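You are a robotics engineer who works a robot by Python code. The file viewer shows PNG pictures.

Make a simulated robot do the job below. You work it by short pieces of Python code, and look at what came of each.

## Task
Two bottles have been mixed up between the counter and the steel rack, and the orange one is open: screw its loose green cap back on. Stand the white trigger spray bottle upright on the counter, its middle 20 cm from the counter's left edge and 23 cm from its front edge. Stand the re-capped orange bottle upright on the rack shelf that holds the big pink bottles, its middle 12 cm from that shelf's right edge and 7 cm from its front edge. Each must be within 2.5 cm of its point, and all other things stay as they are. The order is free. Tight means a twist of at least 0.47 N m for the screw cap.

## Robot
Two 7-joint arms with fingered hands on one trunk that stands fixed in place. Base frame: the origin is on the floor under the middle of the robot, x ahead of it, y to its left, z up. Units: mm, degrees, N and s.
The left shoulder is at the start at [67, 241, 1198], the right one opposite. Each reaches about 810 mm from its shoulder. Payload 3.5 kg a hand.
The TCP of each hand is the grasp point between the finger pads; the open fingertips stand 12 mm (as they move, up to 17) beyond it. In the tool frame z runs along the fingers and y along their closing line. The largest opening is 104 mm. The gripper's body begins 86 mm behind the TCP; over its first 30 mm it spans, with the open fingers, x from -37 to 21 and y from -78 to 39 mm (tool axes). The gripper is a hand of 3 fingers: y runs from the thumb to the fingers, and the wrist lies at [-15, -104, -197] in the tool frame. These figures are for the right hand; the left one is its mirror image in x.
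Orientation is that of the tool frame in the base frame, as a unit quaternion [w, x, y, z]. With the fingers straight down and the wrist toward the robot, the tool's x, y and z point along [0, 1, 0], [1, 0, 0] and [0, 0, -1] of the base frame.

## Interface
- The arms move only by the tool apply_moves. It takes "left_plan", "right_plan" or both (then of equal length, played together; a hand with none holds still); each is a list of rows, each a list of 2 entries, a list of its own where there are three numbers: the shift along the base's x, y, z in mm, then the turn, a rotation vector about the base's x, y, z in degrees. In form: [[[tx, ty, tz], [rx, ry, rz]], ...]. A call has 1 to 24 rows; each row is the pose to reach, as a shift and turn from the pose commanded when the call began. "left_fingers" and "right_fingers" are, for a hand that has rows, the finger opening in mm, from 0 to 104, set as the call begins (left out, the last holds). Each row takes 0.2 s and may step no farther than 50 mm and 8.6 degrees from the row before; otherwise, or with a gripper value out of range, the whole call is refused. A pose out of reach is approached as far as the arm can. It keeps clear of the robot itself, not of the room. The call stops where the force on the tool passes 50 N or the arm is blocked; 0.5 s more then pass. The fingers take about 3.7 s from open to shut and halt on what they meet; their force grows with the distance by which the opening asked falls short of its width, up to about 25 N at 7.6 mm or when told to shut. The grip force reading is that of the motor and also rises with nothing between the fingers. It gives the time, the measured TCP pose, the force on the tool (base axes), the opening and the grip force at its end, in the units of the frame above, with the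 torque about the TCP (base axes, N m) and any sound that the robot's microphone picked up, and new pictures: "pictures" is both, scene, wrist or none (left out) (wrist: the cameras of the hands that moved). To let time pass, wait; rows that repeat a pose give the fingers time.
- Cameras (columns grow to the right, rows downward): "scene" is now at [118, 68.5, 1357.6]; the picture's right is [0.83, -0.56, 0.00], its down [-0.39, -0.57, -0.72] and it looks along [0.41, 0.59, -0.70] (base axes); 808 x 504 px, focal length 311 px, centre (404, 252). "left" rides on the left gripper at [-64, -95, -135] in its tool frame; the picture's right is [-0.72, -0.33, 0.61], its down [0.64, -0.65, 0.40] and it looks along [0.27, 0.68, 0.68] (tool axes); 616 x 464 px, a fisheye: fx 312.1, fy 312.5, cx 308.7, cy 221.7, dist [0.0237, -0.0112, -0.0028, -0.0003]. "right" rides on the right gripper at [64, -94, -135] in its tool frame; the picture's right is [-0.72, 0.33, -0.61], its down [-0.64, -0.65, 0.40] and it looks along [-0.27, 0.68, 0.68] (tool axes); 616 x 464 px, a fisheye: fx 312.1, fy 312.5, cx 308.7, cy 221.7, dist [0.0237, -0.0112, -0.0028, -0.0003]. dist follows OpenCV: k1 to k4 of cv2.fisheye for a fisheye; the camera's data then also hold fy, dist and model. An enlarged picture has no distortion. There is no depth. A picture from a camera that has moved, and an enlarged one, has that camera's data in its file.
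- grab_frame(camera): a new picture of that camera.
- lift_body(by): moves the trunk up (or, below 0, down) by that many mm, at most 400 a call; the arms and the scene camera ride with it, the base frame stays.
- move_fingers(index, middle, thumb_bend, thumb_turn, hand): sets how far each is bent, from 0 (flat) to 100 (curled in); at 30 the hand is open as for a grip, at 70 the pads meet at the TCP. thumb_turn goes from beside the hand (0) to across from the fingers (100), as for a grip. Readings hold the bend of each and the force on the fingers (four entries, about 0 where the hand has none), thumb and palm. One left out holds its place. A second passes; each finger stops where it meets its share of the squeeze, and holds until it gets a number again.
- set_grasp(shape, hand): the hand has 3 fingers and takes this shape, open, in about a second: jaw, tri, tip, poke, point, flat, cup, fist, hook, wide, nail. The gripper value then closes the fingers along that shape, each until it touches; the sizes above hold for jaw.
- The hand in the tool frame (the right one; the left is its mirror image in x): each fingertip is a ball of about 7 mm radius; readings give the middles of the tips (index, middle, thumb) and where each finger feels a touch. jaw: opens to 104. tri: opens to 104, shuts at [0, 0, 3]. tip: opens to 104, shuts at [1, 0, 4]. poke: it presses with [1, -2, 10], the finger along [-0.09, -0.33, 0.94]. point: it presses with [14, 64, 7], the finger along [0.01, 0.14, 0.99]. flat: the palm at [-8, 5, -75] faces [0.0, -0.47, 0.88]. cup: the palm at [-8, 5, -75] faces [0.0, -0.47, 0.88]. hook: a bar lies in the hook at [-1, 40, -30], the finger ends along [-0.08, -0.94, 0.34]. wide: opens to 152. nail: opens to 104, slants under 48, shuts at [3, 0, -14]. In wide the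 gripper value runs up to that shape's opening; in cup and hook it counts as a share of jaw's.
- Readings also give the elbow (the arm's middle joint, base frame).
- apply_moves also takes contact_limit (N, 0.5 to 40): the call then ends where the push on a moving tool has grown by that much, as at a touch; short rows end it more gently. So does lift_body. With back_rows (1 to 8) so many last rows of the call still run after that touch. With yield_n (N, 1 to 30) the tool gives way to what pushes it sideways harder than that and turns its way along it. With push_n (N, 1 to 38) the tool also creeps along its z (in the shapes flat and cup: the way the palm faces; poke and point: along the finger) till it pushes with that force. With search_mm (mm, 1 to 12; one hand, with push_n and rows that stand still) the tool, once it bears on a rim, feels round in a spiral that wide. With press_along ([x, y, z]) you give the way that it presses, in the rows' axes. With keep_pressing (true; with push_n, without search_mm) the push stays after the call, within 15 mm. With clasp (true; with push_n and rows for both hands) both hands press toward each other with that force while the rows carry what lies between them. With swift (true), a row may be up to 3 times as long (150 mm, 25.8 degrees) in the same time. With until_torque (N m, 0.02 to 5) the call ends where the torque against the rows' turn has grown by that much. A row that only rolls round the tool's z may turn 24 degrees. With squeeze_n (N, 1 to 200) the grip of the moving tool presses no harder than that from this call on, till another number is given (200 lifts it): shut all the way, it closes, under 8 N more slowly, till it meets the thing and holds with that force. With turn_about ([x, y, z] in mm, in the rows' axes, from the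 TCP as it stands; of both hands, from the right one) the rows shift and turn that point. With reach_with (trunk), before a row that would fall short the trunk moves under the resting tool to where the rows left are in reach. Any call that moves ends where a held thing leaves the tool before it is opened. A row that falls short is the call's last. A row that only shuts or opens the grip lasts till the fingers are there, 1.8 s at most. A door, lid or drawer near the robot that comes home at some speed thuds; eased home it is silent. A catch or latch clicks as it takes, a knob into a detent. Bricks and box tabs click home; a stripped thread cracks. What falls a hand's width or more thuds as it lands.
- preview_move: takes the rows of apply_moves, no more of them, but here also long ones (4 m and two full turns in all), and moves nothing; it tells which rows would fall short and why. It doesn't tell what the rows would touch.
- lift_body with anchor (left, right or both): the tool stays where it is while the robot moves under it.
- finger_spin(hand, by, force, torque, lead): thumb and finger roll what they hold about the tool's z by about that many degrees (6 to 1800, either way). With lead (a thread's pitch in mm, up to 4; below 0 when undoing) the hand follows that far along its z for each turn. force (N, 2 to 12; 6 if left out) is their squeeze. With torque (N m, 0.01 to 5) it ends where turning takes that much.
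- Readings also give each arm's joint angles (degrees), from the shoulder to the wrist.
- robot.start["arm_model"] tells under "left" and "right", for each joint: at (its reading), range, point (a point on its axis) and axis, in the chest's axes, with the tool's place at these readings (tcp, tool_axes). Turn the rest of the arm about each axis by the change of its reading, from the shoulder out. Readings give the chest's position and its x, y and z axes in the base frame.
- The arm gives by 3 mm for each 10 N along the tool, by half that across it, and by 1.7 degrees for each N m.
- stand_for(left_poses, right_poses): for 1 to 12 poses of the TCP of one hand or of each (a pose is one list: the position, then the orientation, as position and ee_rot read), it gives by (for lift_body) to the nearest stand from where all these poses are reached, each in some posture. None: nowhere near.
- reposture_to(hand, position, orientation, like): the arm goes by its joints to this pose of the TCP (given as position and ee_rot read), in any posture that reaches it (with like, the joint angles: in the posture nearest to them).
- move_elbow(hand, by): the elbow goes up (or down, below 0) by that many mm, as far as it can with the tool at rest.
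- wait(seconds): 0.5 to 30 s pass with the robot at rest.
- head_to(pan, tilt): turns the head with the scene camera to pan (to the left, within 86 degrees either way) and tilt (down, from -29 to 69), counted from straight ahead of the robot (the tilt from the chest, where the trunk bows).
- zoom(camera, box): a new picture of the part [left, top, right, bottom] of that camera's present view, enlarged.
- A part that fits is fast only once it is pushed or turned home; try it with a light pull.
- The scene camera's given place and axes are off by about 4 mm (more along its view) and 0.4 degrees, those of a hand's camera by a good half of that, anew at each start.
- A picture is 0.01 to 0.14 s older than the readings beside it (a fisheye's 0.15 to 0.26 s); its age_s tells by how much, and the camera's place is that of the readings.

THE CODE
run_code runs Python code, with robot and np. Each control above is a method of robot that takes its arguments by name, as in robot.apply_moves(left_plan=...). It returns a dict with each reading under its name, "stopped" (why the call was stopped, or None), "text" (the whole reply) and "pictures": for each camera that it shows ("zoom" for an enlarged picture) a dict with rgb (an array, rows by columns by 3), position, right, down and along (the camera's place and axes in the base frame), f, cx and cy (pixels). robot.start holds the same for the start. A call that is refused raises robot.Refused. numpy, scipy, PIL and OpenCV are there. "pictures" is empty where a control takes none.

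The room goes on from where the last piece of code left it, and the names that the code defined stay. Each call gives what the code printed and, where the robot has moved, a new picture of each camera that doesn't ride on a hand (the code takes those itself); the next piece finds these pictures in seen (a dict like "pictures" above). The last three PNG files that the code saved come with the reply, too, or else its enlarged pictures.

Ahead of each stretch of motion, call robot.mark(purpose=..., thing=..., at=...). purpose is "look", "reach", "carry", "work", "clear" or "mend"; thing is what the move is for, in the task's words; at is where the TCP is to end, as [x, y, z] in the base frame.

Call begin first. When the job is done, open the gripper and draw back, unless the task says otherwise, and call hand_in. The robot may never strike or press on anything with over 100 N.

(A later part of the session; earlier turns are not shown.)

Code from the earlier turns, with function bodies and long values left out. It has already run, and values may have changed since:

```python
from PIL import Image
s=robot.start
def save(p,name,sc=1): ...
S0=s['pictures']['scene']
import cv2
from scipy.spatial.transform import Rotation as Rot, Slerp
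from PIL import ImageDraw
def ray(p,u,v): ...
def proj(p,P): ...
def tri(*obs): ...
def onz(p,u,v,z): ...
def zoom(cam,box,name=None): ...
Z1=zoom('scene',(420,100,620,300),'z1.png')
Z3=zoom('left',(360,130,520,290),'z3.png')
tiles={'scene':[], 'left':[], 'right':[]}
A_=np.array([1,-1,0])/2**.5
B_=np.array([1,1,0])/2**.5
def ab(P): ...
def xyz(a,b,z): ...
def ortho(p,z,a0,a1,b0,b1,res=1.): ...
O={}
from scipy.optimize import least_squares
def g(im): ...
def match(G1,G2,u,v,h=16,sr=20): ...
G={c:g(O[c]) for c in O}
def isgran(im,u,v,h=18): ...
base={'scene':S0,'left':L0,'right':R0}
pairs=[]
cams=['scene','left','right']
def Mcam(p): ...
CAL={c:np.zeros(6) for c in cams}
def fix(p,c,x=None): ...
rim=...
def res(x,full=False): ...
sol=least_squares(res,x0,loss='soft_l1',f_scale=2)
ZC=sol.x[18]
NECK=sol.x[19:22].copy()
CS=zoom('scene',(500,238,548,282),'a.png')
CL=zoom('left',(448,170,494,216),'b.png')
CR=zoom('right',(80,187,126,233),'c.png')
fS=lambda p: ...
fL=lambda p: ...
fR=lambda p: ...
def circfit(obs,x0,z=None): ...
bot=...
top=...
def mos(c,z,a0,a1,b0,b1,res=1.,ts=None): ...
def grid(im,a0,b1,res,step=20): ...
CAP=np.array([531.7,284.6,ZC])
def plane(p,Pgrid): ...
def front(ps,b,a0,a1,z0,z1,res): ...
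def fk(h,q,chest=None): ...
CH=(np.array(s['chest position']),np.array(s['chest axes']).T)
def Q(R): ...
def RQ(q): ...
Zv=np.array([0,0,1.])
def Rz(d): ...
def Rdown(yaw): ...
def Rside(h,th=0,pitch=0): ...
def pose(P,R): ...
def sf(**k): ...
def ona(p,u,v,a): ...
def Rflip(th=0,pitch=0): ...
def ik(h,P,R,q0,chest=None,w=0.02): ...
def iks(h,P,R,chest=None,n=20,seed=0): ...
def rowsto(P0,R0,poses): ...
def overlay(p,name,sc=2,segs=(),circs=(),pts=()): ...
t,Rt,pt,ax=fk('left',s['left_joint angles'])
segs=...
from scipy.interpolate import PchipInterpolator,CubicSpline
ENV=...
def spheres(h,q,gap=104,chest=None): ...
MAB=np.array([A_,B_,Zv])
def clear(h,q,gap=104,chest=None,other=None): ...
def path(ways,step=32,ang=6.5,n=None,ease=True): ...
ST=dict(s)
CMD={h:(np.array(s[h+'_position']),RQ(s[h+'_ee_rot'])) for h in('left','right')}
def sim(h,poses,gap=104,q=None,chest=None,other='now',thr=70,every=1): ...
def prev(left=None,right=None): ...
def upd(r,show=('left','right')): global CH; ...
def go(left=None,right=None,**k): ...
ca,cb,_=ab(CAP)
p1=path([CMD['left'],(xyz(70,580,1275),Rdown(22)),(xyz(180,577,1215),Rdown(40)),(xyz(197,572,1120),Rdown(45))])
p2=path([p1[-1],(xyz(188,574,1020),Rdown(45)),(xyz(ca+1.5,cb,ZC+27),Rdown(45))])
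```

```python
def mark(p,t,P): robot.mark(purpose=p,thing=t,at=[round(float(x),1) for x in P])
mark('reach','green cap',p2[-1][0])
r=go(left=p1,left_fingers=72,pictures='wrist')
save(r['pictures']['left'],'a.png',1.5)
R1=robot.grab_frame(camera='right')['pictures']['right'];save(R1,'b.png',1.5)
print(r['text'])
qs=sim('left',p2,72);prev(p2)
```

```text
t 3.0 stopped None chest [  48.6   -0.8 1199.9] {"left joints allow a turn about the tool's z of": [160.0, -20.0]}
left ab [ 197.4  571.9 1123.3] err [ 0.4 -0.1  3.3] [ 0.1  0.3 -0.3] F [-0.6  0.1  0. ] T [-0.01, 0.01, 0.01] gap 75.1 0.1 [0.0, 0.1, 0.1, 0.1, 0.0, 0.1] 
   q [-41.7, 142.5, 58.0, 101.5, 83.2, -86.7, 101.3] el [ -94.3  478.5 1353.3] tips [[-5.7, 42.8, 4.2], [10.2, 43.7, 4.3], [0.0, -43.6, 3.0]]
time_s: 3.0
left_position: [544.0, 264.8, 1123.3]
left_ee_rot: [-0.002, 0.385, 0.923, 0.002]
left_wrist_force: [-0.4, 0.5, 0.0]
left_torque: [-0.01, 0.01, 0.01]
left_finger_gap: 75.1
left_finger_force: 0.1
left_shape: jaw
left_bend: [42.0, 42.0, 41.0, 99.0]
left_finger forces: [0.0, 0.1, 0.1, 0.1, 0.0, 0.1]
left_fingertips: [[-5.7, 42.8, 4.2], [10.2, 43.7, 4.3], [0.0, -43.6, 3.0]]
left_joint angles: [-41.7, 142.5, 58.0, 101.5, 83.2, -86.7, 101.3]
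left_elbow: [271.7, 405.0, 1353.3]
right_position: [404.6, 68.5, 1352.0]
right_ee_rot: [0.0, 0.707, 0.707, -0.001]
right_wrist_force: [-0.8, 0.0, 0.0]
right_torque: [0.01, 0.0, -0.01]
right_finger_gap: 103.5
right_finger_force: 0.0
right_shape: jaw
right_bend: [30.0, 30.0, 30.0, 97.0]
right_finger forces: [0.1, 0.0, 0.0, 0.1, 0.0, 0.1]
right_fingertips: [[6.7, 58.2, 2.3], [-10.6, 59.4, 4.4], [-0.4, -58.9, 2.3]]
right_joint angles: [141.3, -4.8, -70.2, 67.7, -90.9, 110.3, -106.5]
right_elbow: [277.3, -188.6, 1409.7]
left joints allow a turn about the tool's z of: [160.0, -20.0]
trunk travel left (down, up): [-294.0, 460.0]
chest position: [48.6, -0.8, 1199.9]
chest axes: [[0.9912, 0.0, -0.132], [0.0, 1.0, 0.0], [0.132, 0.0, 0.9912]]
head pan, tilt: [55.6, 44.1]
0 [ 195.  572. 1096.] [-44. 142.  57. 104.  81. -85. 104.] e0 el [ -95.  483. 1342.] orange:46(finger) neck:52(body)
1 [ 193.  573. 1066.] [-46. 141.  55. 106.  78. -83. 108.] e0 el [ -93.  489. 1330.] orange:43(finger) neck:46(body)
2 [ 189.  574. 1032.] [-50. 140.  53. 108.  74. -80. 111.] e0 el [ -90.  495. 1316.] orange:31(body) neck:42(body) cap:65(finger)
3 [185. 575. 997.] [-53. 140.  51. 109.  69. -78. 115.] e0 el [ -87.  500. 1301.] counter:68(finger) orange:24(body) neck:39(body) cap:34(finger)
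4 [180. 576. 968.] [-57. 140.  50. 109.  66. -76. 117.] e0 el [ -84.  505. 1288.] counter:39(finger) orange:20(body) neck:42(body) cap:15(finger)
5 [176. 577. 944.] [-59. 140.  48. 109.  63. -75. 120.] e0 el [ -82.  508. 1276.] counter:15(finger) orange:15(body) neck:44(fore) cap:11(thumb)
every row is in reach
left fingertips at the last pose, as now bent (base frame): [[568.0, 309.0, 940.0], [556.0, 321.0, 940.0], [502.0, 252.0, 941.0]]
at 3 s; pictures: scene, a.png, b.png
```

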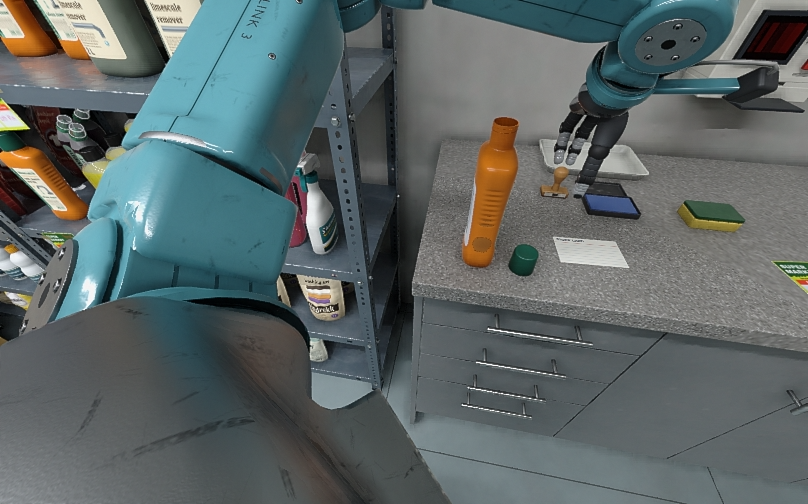

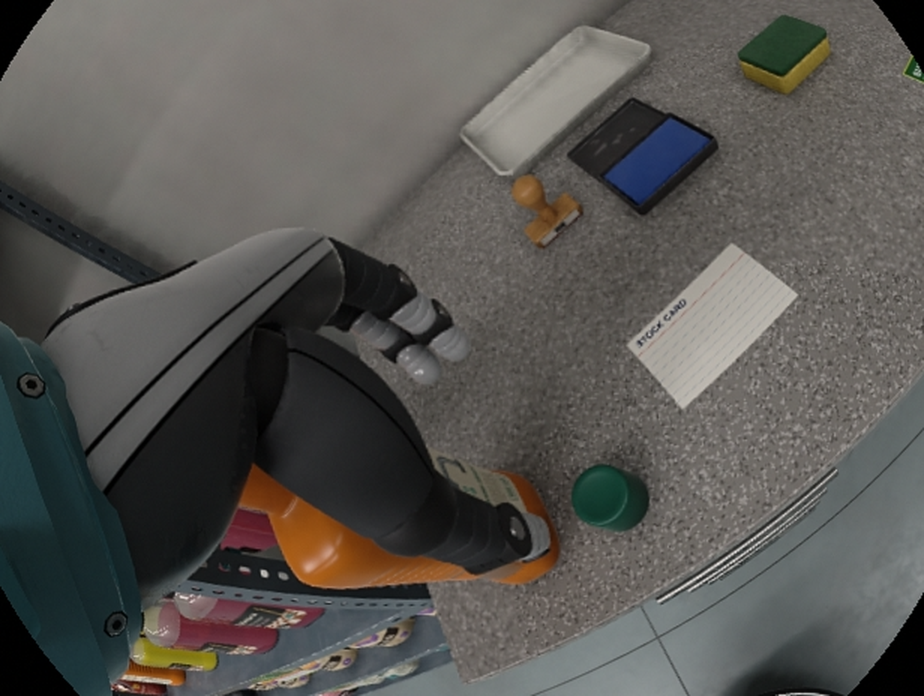

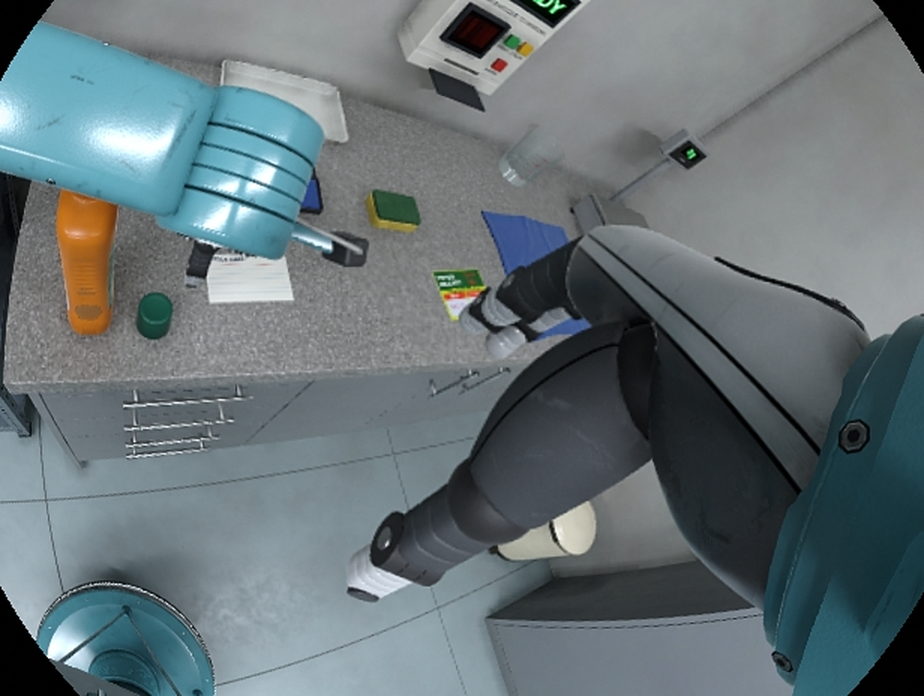

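```python
L1=robot.grab_frame(camera='left')['pictures']['left'];print(L1['position'],r['pictures']['left']['position'])
t2=[zoom('left',b) for b in[(400,240,560,400),(420,110,580,270),(290,130,450,290),(280,330,440,462),(330,0,600,180)]]
out=None
for t in t2[::-1]:
    im,m=ortho(t,912,-80,700,450,1180)
    if out is None: out=np.zeros_like(im)
    out[m]=im[m]
O['left2']=out;G['left2']=g(out);base['left2']=L1
def isgran(im,u,v,h=18):
    p=cv2.GaussianBlur(im[v-h:v+h+1,u-h:u+h+1],(0,0),3).astype(float)
    return p.reshape(-1,3).std(0).max()<9 and 60<p.mean()<165 and np.ptp(p.reshape(-1,3).mean(0))<20
for c1,c2 in[('left','left2'),('right','left2')]:
    n=0
    for u in range(85,740,25):
        for v in range(75,655,25):
            if not isgran(O[c1],u,v) or not isgran(O[c2],u,v): continue
            m=match(G[c1],G[c2],u,v)
            if m is None: continue
            P1=xyz(-80+u,1180-v,912);P2=xyz(-80+m[0],1180-m[1],912)
            d1=P1-base[c1]['position'];d2=P2-base[c2]['position']
            pairs.append((c1,d1/np.linalg.norm(d1),c2,d2/np.linalg.norm(d2)));n+=1
    print(c1,c2,n)
def res(x,full=False):
    X={c:x[6*i:6*i+6] for i,c in enumerate(cams)};z=x[18];N=x[19:22];r=x[22]
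    X['left2']=X['left']+x[23:29]
    T={c:(Mcam(base[c])@Rot.from_rotvec(np.radians(X[c][:3])).as_matrix()@Mcam(base[c]).T,base[c]['position']+Mcam(base[c])@X[c][3:]) for c in X}
    out=[]
    for c1,d1,c2,d2 in pairs:
        e1=T[c1][0]@d1;e2=T[c2][0]@d2
        p1=T[c1][1]+e1*(z-T[c1][1][2])/e1[2];p2=T[c2][1]+e2*(z-T[c2][1][2])/e2[2]
        out+=list((p1-p2)[:2]/0.5)
    o2=[]
    for c in cams:
        q=fix(rim[c][0],c,X[c])
        for u,v in rim[c][1]: o2.append((np.linalg.norm((onz(q,u,v,N[2])-N)[:2])-r)/0.25)
    pr=[]
    for c in cams:
        k=1 if c=='scene' else .55
        pr+=list(X[c][:3]/(0.35*k))+list(X[c][3:]/(np.array([3.5,3.5,5])*k))
    pr+=list(x[23:26]/0.1)+list(x[26:29]/0.6)
    if full: return np.array(out)*.5,np.array(o2)*.25,np.array(pr)
    return np.array(out+o2+pr)
sol2=least_squares(res,np.r_[sol.x,np.zeros(6)],loss='soft_l1',f_scale=2)
np.set_printoptions(precision=2)
print(sol2.x[:18].reshape(3,6),sol2.x[18:])
a1,a2,a3=res(sol2.x,True);print(np.median(abs(a1)),a1.std(),a2.std(),a3)
print(np.sqrt(np.diag(np.linalg.inv(sol2.jac.T@sol2.jac))))
X2={c:sol2.x[6*i:6*i+6] for i,c in enumerate(cams)}
srcs=[(CS,'scene'),(CL,'left'),(CR,'right')]
cb_=circfit([(fix(p,c,X2[c]),o[1]) for (p,c),o in zip(srcs,bot)],[540,290,917,22],sol2.x[18]);ct_=circfit([(fix(p,c,X2[c]),o[1]) for (p,c),o in zip(srcs,top)],[540,290,957,22]);print(cb_,ct_)
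H=zoom('scene',(520,80,680,220))
Pl=np.array(L1['position'])+np.array(ST['left_position'])-r['pictures']['left']['position'];Rl=RQ(ST['left_ee_rot']);print(Pl)
tips=[Pl+Rl@np.array(t) for t in ST['left_fingertips']]
Hf=fix(H,'scene',X2['scene'])
overlay(Hf,'a.png',2,circs=[(t,t-Hf['position'],7) for t in tips],pts=tips)
```

```text
[ 521.1  152.5 1256.1] [ 521.1  152.5 1256.1]
left left2 184
right left2 227
[[-0.04  0.27  0.27 -4.67  1.6   6.58]
 [-0.04  0.34 -0.    0.7  -1.05  0.13]
 [-0.08  0.03 -0.16  4.07  1.63  0.41]] [ 911.98  494.99  361.31 1174.15   18.11   -0.1    -0.1    -0.11   -0.81   -1.13   -0.62]
0.07559381276443133 0.12998588247498433 0.1755294833811172 [-0.13  0.76  0.78 -1.33  0.46  1.32 -0.23  1.78 -0.01  0.37 -0.55  0.05 -0.41  0.15 -0.82  2.11  0.85  0.15 -0.95 -1.04 -1.08 -1.36 -1.89 -1.03]
[0.01 0.08 0.08 1.47 1.6  1.89 0.07 0.05 0.08 1.23 1.19 1.63 0.07 0.05 0.08 1.64 1.3  1.53 1.95 0.96 1.03 1.7  0.06 0.02 0.03 0.01 0.74 0.69 0.59]
(array([535.08, 282.62, 911.98,  23.55]), np.float64(0.20307623271371208)) (array([534.82, 282.57, 953.66,  21.21]), np.float64(0.16491623716403836))
[ 544.   264.8 1123.3]
at 3 s; pictures: a.png
```

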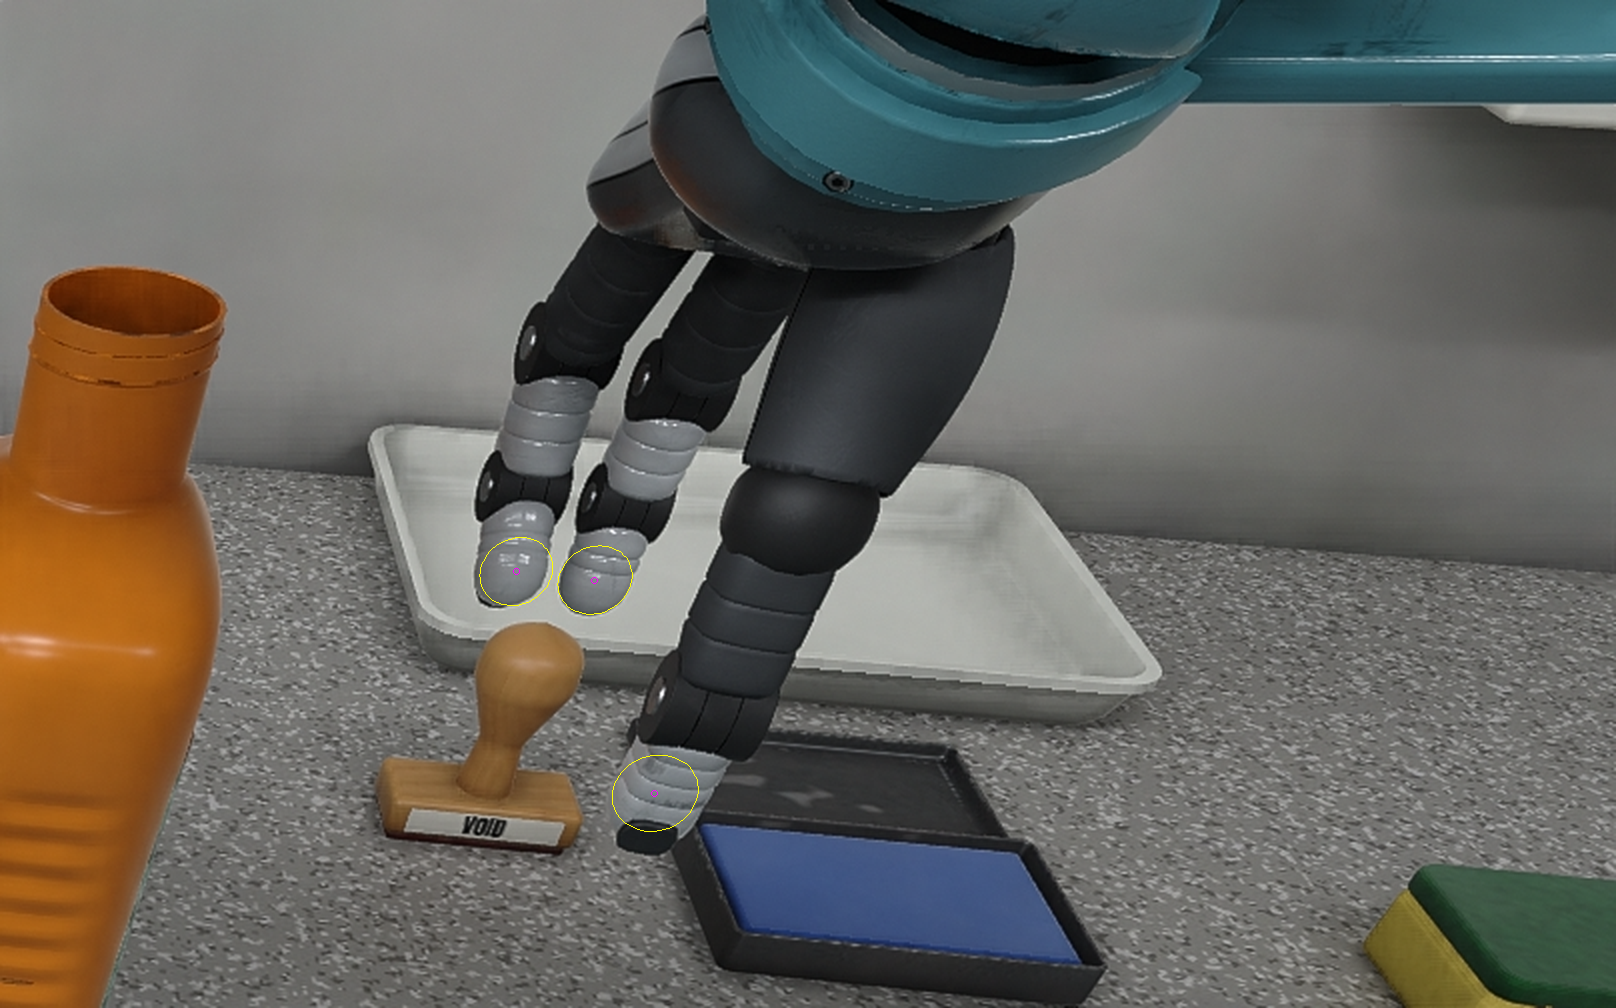

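```python
np.set_printoptions(precision=1)
for c in cams: CAL[c]=X2[c].copy()
ZC=912.;NECK=sol2.x[19:22].copy();CAP=np.array([534.95,282.6,ZC]);ca,cb,_=ab(CAP);na,nb,_=ab(NECK);print(ca,cb,na,nb)
ENV['orange']=([64,559,800],[125,652,1136],18);ENV['neck']=([75,586,1100],[114,625,1176],8);ENV['counter']=([-21,503,0],[1500,1135,912],0);ENV.pop('cap')
p2=path([p1[-1],(xyz(190,576,1015),Rdown(45)),(xyz(ca+1.2,cb,ZC+27),Rdown(45))],step=26)
r=go(left=p2)
a=zoom('scene',(470,170,600,300),'a.png');b=zoom('left',(240,200,420,380),'b.png')
```

```text
178.43839623242525 578.0951489590619 94.52658668765787 605.5011785095153
t 5.0 stopped None chest [  48.5   -0.7 1200.6] {"left joints allow a turn about the tool's z of": [70.0, -20.0]}
left ab [179.7 577.9 938.3] err [ 0.  -0.2 -0.7] [ 0.   0.3 -0.3] F [ 0.4 -0.4  0.3] T [0.01, 0.0, 0.01] gap 75.1 0.0 [0.0, 0.0, 0.0, 0.0, 0.0, 0.0] 
   q [-60.1, 141.6, 47.7, 107.3, 62.8, -73.6, 119.8] el [ -73.3  508.3 1274.1] tips [[-5.7, 42.8, 4.2], [10.2, 43.7, 4.3], [0.0, -43.6, 3.0]]
at 5 s; pictures: scene, a.png, b.png
```

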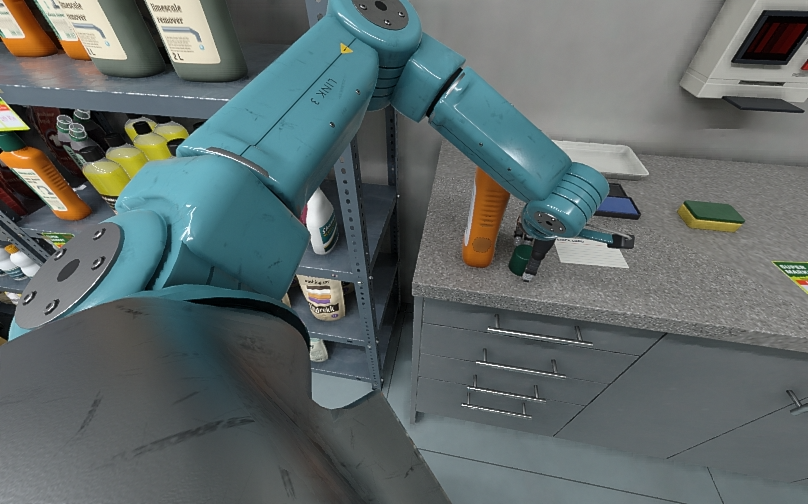

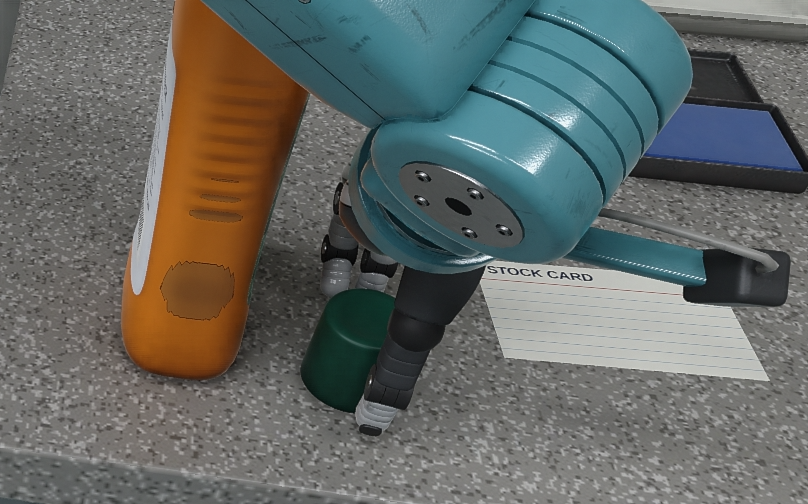

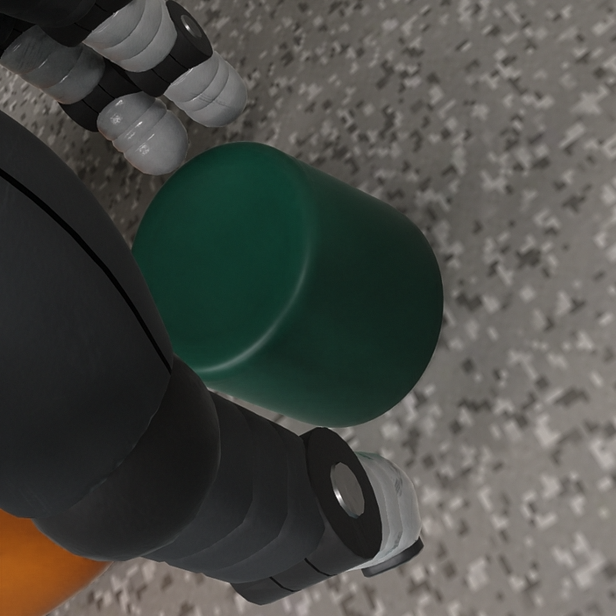

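```python
print(circfit([(fL(b),[(428,246),(443,300),(435,350),(400,402),(345,427)])],[535,282,912,23.5],912.), CAP)
r=go(left=[CMD['left']],left_fingers=0,squeeze_n=15)
b=zoom('left',(240,200,420,380),'b.png');a=zoom('scene',(490,220,570,295),'a.png')
print(r['text'])
```

```text
(array([534.5, 277.2, 912. ,  22.1]), np.float64(0.01974571517927354)) [535.  282.6 912. ]
t 7.2 stopped None chest [  48.4   -0.8 1200.6] {'left_mean force': [0.06, 0.05, -0.09], 'left_touch': [[-4.7, 19.5, 4.8], [8.0, 17.4, 4.3], [0.0, -26.9, 2.9]], 'right_mean force': [0.1, 0.11, -0.07], "left joints allow a turn about the tool's z of": [70.0, -20.0]}
left ab [181.7 577.3 939. ] err [ 2.1 -0.8  0. ] [ 0.   0.3 -0.3] F [ 0.1 -0.4  0.6] T [0.0, 0.0, 0.0] gap 37.4 15.2 [10.3, 5.8, 0.0, 0.1, 15.2, 0.0] 
   q [-60.0, 141.6, 47.8, 107.3, 62.8, -73.6, 119.7] el [ -77.1  503.3 1277.4] tips [[-6.0, 23.8, 4.1], [10.7, 21.8, 4.1], [0.6, -32.5, 4.0]]
time_s: 7.2
left_position: [536.7, 279.7, 939.0]
left_ee_rot: [-0.002, 0.385, 0.923, 0.001]
left_wrist_force: [-0.2, -0.4, 0.6]
left_mean force: [0.06, 0.05, -0.09]
left_torque: [0.0, 0.0, 0.0]
left_finger_gap: 37.4
left_finger_force: 15.2
left_shape: jaw
left_bend: [58.0, 59.0, 55.0, 100.0]
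left_finger forces: [10.3, 5.8, 0.0, 0.1, 15.2, 0.0]
left_fingertips: [[-6.0, 23.8, 4.1], [10.7, 21.8, 4.1], [0.6, -32.5, 4.0]]
left_touch: [[-4.7, 19.5, 4.8], [8.0, 17.4, 4.3], [0.0, -26.9, 2.9]]
left_joint angles: [-60.0, 141.6, 47.8, 107.3, 62.8, -73.6, 119.7]
left_elbow: [301.4, 410.4, 1277.4]
right_position: [404.7, 68.5, 1351.9]
right_ee_rot: [0.0, 0.707, 0.707, -0.001]
right_wrist_force: [0.5, -0.4, 0.0]
right_mean force: [0.1, 0.11, -0.07]
right_torque: [0.02, 0.02, -0.01]
right_finger_gap: 103.5
right_finger_force: 0.0
right_shape: jaw
right_bend: [30.0, 30.0, 30.0, 97.0]
right_finger forces: [0.0, 0.1, 0.0, 0.1, 0.0, 0.0]
right_fingertips: [[6.7, 58.2, 2.3], [-10.6, 59.4, 4.4], [-0.4, -58.9, 2.3]]
right_joint angles: [141.2, -4.7, -70.2, 67.9, -90.9, 110.3, -106.4]
right_elbow: [276.4, -191.4, 1410.3]
left joints allow a turn about the tool's z of: [70.0, -20.0]
trunk travel left (down, up): [-294.0, 460.0]
chest position: [48.4, -0.8, 1200.6]
chest axes: [[0.9913, 0.0, -0.1315], [0.0, 1.0, 0.0], [0.1315, 0.0, 0.9913]]
head pan, tilt: [55.6, 44.1]
at 7 s; pictures: scene, b.png, a.png
```

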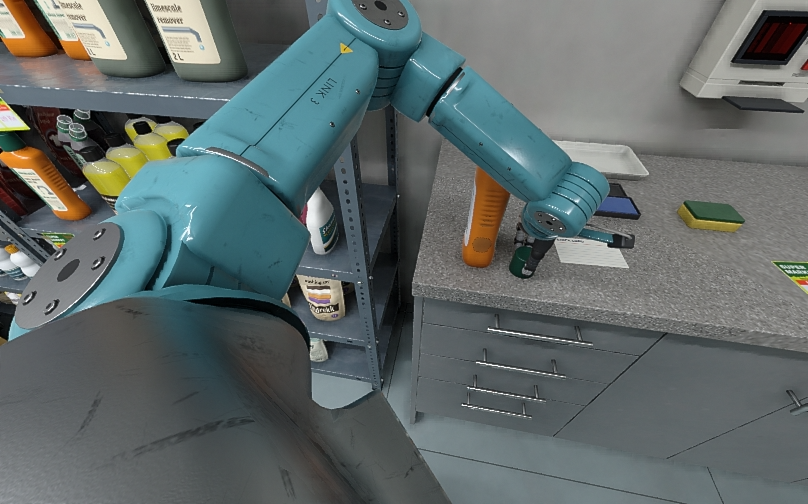

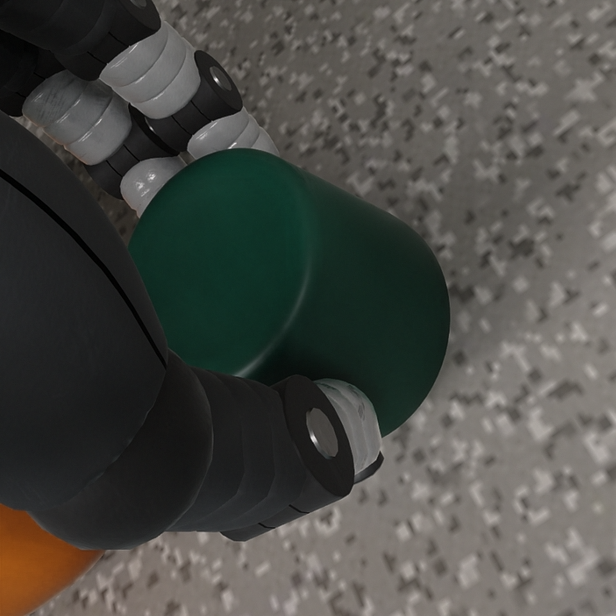

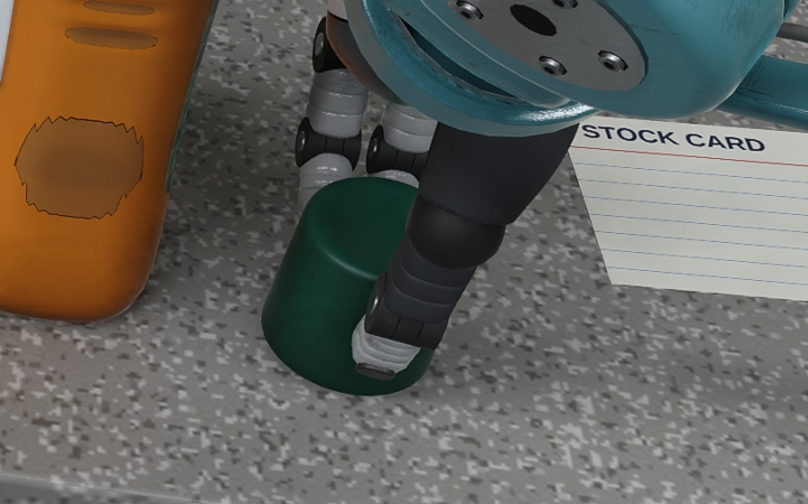

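```python
print('cap now',ab(circfit([(fS(a),[(262,318),(272,350),(300,377),(340,393),(380,393),(410,383)])],[535,282,912,23.5],912.)[0][:3]))
COFF=np.array([-1,-4,0.])
def capTCP(N,z,yaw): R=Rdown(yaw);return (np.array([N[0],N[1],z])-R@COFF,R)
ZH=NECK[2]+27+18
p3=path([CMD['left'],(xyz(190,577,1020),Rdown(45)),(xyz(185,582,1150),Rdown(44)),(xyz(160,592,1222),Rdown(42)),(xyz(120,603,1232),Rdown(41)),capTCP(NECK,ZH,40)],step=30)
ql=sim('left',p3,40,every=2);prev(p3)
GR=(xyz(na,598,1080),Rflip(0))
qg,e=ik('right',xyz(na+2,520,1085),Rflip(0),np.array([85,-5,-85,80,-40,15,20.]));print(qg,e)
q0=np.array(ST['right_joint angles'])
for f in np.linspace(0,1,11):
    q=q0+(qg-q0)*f;t,Rt,pt,_=fk('right',q);print(ab(t).round(),'y',ab(Rt[:,1]),'z',ab(Rt[:,2]),'wrist',ab(pt[5]).round())
pr1=path([CMD['right'],(xyz(215,385,1210),Slerp([0,1],Rot.from_matrix([CMD['right'][1],Rflip()]))(0.45).as_matrix()),(xyz(130,460,1105),Slerp([0,1],Rot.from_matrix([CMD['right'][1],Rflip()]))(0.88).as_matrix()),(xyz(na+1,520,1082),Rflip())],ang=7)
qr=sim('right',pr1,other=ql);prev(right=pr1)
```

```text
cap now [178.5 572.1 912. ]
0 [184. 578. 961.] [-57. 141.  49. 108.  65. -75. 118.] e0 el [ -78.  505. 1286.] counter:37(thumb) orange:20(body) neck:45(body)
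2 [ 190.  577. 1009.] [-52. 141.  51. 107.  71. -78. 113.] e0 el [ -85.  498. 1308.] orange:26(body) neck:39(body)
4 [ 189.  578. 1069.] [-46. 140.  54. 106.  77. -82. 106.] e0 el [ -98.  489. 1331.] orange:36(finger) neck:39(body)
6 [ 186.  581. 1136.] [-40. 140.  58. 101.  84. -87.  98.] e0 el [-110.  477. 1354.] orange:44(finger) neck:46(finger)
8 [ 172.  588. 1204.] [-34. 139.  61.  96.  88. -91.  88.] e0 el [-125.  466. 1372.] neck:49(finger)
10 [ 136.  599. 1230.] [-30. 134.  61.  96.  88. -94.  81.] e0 el [-158.  464. 1370.] neck:47(finger)
12 [  94.  610. 1219.] [-27. 125.  59. 102.  86. -94.  77.] e0 el [-199.  468. 1350.] neck:32(thumb)
every row is in reach
left fingertips at the last pose, as now bent (base frame): [[520.0, 374.0, 1215.0], [508.0, 387.0, 1215.0], [474.0, 344.0, 1216.0]]
[ 84.1  -3.9 -94.7  88.4 -32.7 -12.   19.8] 0.011621788090197396
[ 238.  334. 1351.] y [ 0.7  0.7 -0. ] z [-0. -0. -1.] wrist [ 175.  250. 1549.]
[ 204.  375. 1310.] y [ 0.7  0.7 -0.1] z [-0.3  0.1 -1. ] wrist [ 193.  278. 1510.]
[ 166.  406. 1276.] y [ 0.7  0.6 -0.3] z [-0.5  0.1 -0.8] wrist [ 209.  302. 1469.]
[ 128.  428. 1251.] y [ 0.6  0.6 -0.6] z [-0.8  0.2 -0.6] wrist [ 220.  321. 1424.]
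[  96.  446. 1235.] y [ 0.4  0.4 -0.8] z [-0.9  0.3 -0.3] wrist [ 229.  336. 1378.]
[  74.  462. 1224.] y [ 0.2  0.3 -0.9] z [-0.9  0.4 -0.1] wrist [ 233.  346. 1330.]
[  63.  478. 1213.] y [-0.1  0.1 -1. ] z [-0.8  0.5  0.2] wrist [ 234.  351. 1282.]
[  63.  494. 1197.] y [-0.5 -0.  -0.9] z [-0.7  0.7  0.3] wrist [ 231.  351. 1234.]
[  71.  508. 1171.] y [-0.7 -0.1 -0.7] z [-0.4  0.8  0.3] wrist [ 224.  346. 1187.]
[  83.  518. 1134.] y [-0.9 -0.1 -0.3] z [-0.2  1.   0.2] wrist [ 214.  337. 1142.]
[  97.  520. 1085.] y [-1. -0.  0.] z [-0.  1.  0.] wrist [ 201.  323. 1100.]
0 [ 238.  338. 1339.] [ 140.   -3.  -71.   74.  -93.  108. -107.] e0 el [ 339.   61. 1407.] 
1 [ 237.  341. 1327.] [ 139.   -2.  -72.   80.  -96.  105. -107.] e0 el [ 348.   59. 1403.] 
2 [ 236.  344. 1314.] [ 138.   -1.  -73.   86.  -99.  103. -107.] e0 el [ 356.   58. 1399.] 
3 [ 235.  348. 1301.] [ 137.    0.  -74.   92. -102.  100. -107.] e0 el [ 363.   57. 1394.] 
4 [ 233.  353. 1287.] [ 136.    1.  -76.   98. -106.   97. -107.] e0 el [ 370.   57. 1390.] other:51(finger/fore)
5 [ 230.  358. 1273.] [ 135.    2.  -78.  103. -111.   94. -108.] e0 el [ 375.   58. 1385.] other:28(finger/fore)
6 [ 227.  364. 1258.] [ 134.    3.  -80.  108. -116.   91. -108.] e0 el [ 380.   58. 1380.] other:22(finger/fore)
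7 [ 224.  370. 1242.] [ 132.    3.  -83.  113. -123.   88. -108.] e0 el [ 385.   60. 1374.] other:38(finger/cam)
8 [ 220.  377. 1227.] [ 131.    3.  -87.  117. -130.   85. -109.] e0 el [ 389.   63. 1368.] other:55(finger/cam)
9 [ 215.  384. 1211.] [ 130.    3.  -91.  121. -139.   82. -109.] e0 el [ 392.   66. 1360.] 
10 [ 210.  392. 1196.] [ 129.    3.  -96.  123. -148.   79. -110.] e0 el [ 395.   70. 1353.] 
11 [ 202.  399. 1182.] [ 128.    3. -100.  125. -157.   76. -111.] e0 el [ 396.   75. 1345.] 
12 [ 192.  406. 1168.] [ 146.   -6. -117.  125. -164.   68.  -88.] e0 el [ 323.   64. 1413.] 
13 [ 182.  414. 1155.] [ 164.  -23. -126.  123. -164.   65.  -67.] e14 el [ 206.   62. 1438.] 
14 [ 170.  423. 1142.] [ 159.  -23. -124.  121. -164.   66.  -78.] e27 el [ 222.   78. 1425.] 
15 [ 159.  432. 1131.] [ 154.  -23. -122.  118. -164.   65.  -89.] e40 el [ 233.   91. 1413.] 
16 [ 148.  441. 1121.] [ 150.  -23. -120.  115. -164.   63.  -99.] e52 el [ 243.  101. 1401.] 
17 [ 137.  452. 1111.] [ 146.  -23. -119.  112. -164.   59. -108.] e63 el [ 252.  110. 1389.] orange:65(finger)
18 [ 127.  463. 1103.] [ 101.    3.  -95.  108. -164.   33. -172.] e47 el [ 422.  101. 1215.] orange:67(finger)
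19 [ 117.  479. 1095.] [ 104.   -1.  -99.  102. -164.   26. -172.] e51 el [ 409.  112. 1230.] orange:56(finger)
20 [ 106.  499. 1088.] [ 107.   -5. -102.   95. -164.   19. -172.] e54 el [ 390.  124. 1242.] orange:45(finger)
21 [  96.  520. 1082.] [ 109.  -10. -105.   86. -164.   11. -172.] e57 el [ 367.  137. 1249.] orange:39(finger) neck:63(finger)
right hand would fall short: row 14, 15, 16, 17, 18, 19, 20, 21, 22 (row 14: joint 5 at its end (1 is at the shoulder); short by 18.0 mm and 8.0 degrees; the last pose is in reach with the trunk moved by 50.0 mm; with reach_with the robot looks for a place from which the rows are in reach)
right fingertips at the last pose, as now bent (base frame): [[395.0, 343.0, 1076.0], [395.0, 345.0, 1093.0], [478.0, 260.0, 1082.0]]
at 7 s; pictures: scene
```

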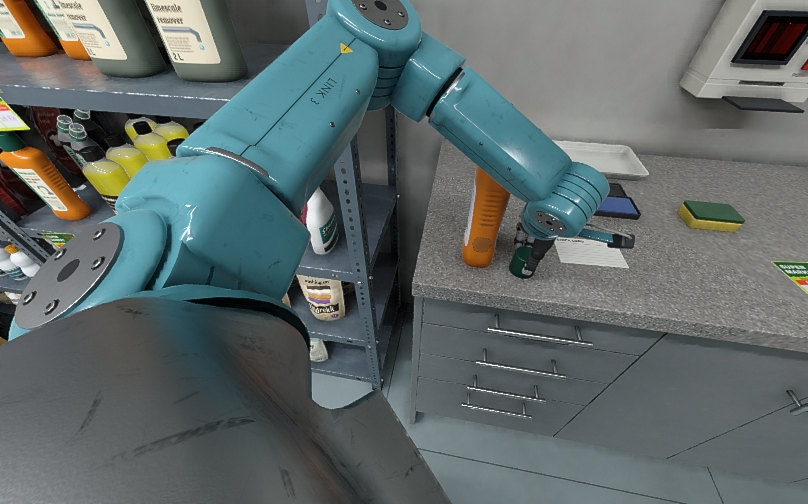

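```python
RG=Rflip(-2,15)
GR=(xyz(na,599,1075),RG)
qg,e=ik('right',xyz(na-2,515,1090),RG,np.array([85,-5,-90,80,-90,25,60.]));print(qg,e)
ways=[CMD['right']]
for f in np.linspace(0,1,7)[1:-1]:
    ff=np.array([f]*4+[f,f**1.25,f]);t,Rt,pt,_=fk('right',q0+(qg-q0)*ff);ways.append((t,Rt))
ways+=[(xyz(na-2,515,1090),RG)]
pr1=path(ways,ang=7);print(len(pr1))
pr2=path([pr1[-1],GR],step=18)
qr=sim('right',pr1+pr2,other=[ql[-1]],thr=120,every=2);prev(right=pr1[::2]+pr2)
```

```text
[  65.   -10.5  -66.2   90.3 -132.8   37.7  105.6] 0.03161804830926513
34
0 [ 238.  346. 1342.] [ 140.   -5.  -71.   68.  -91.  109. -101.] e0 el [ 333.   67. 1405.] 
2 [ 237.  370. 1322.] [136.  -5. -71.  69. -92. 106. -90.] e0 el [ 342.   76. 1391.] other:105(cam/fore)
4 [ 235.  393. 1302.] [132.  -5. -72.  71. -94. 102. -78.] e0 el [ 350.   85. 1376.] other:91(cam/fore)
6 [ 233.  416. 1282.] [129.  -5. -73.  72. -95.  98. -65.] e0 el [ 358.   93. 1359.] other:84(cam/fore)
8 [ 228.  440. 1263.] [124.  -5. -73.  73. -97.  94. -52.] e0 el [ 365.  102. 1339.] other:74(thumb/cam)
10 [ 221.  463. 1242.] [ 120.   -6.  -73.   75. -100.   89.  -37.] e0 el [ 372.  110. 1317.] other:62(thumb/cam)
12 [ 214.  483. 1223.] [ 115.   -6.  -73.   76. -102.   84.  -23.] e0 el [ 376.  118. 1293.] other:60(thumb/cam)
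14 [ 206.  501. 1203.] [ 109.   -6.  -72.   78. -106.   79.   -7.] e0 el [ 380.  125. 1266.] neck:119(thumb) other:66(thumb/cam)
16 [ 196.  513. 1184.] [ 103.   -7.  -72.   79. -109.   74.    8.] e0 el [ 382.  130. 1237.] orange:96(finger) neck:104(thumb) other:70(thumb/thumb)
18 [ 186.  523. 1166.] [  98.   -8.  -70.   80. -112.   69.   22.] e0 el [ 381.  133. 1208.] orange:69(finger) neck:91(finger) other:73(thumb/thumb)
20 [ 174.  528. 1149.] [  91.   -8.  -69.   83. -117.   65.   37.] e0 el [ 379.  134. 1176.] orange:45(finger) neck:71(finger) other:78(thumb/thumb)
22 [ 162.  528. 1134.] [  85.   -9.  -67.   84. -120.   61.   49.] e0 el [ 373.  133. 1147.] orange:30(finger) neck:60(finger) other:84(thumb/thumb)
24 [ 149.  529. 1120.] [  79.  -10.  -65.   86. -124.   58.   60.] e0 el [ 364.  131. 1118.] orange:24(finger) neck:56(finger) other:92(thumb/thumb)
26 [ 136.  529. 1111.] [  74.  -11.  -63.   86. -128.   54.   70.] e0 el [ 351.  128. 1091.] orange:21(finger) neck:53(finger) other:100(thumb/thumb)
28 [ 124.  526. 1103.] [  68.  -12.  -61.   87. -129.   52.   77.] e0 el [ 339.  124. 1069.] orange:24(finger) neck:54(finger) other:106(thumb/thumb)
30 [ 111.  523. 1097.] [  63.  -14.  -59.   88. -131.   50.   83.] e0 el [ 325.  118. 1048.] orange:32(finger) neck:59(finger) other:114(thumb/thumb)
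32 [  99.  518. 1092.] [  58.  -15.  -57.   90. -133.   48.   90.] e0 el [ 308.  111. 1027.] orange:41(finger) neck:66(finger) other:113(finger/thumb)
34 [  93.  529. 1087.] [  56.  -17.  -56.   86. -133.   45.   91.] e0 el [ 295.  114. 1024.] orange:36(finger) neck:59(finger) other:107(finger/thumb)
36 [  94.  567. 1081.] [  60.  -22.  -55.   72. -126.   39.   82.] e0 el [ 283.  132. 1046.] orange:20(thumb) neck:38(finger) other:90(body/thumb)
38 [  95.  599. 1075.] [  72.  -23.  -66.   58. -108.   27.   78.] e0 el [ 293.  152. 1093.] counter:118(cam) orange:11(thumb) neck:34(finger) other:79(body/thumb)
right hand would fall short: row 10, 11, 12, 13, 14, 15, 16, 17, 18, 19, 20, 21, 22 (row 10: the arm would meet the other arm; short by 26.0 mm and 19.0 degrees; the last pose is in reach with the trunk moved by -200.0 mm; with reach_with the robot looks for a place from which the rows are in reach)
right fingertips at the last pose, as now bent (base frame): [[451.0, 400.0, 1068.0], [454.0, 405.0, 1084.0], [531.0, 315.0, 1074.0]]
at 7 s; pictures: scene
```

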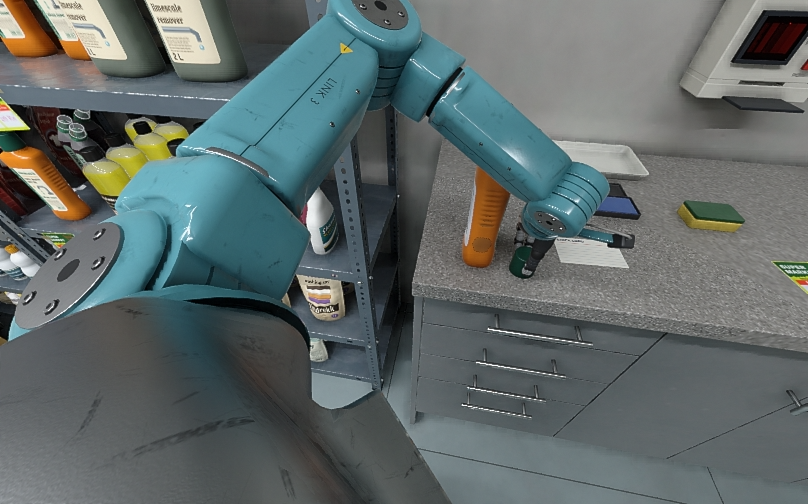

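```python
mark('carry','green cap',p3[-1][0])
r=go(left=p3)
a=zoom('scene',(470,70,550,160),'a.png');b=zoom('left',(240,210,440,410),'b.png');c=zoom('right',(20,50,120,150),'c.png')
```

```text
t 10.3 stopped None chest [  48.8   -1.2 1199.9] {'left_touch': [[-3.8, 18.7, 4.4], [7.7, 17.8, 4.2], [-0.3, -26.6, 3.0]], "left joints allow a turn about the tool's z of": [140.0, -50.0]}
left ab [  95.7  610.  1218.8] err [ 1.8  0.4 -0.4] [ 0.   0.  -0.2] F [-0.4 -0.7 -0.4] T [0.0, 0.0, 0.01] gap 37.0 15.0 [10.5, 5.9, 0.0, 0.0, 15.7, 0.0] 
   q [-26.2, 126.1, 58.2, 101.4, 86.5, -93.0, 76.9] el [-197.5  466.3 1354.8] tips [[-6.0, 23.8, 4.1], [10.7, 21.8, 4.1], [-1.0, -32.4, 2.9]]
at 10 s; pictures: scene, a.png, b.png, c.png
```

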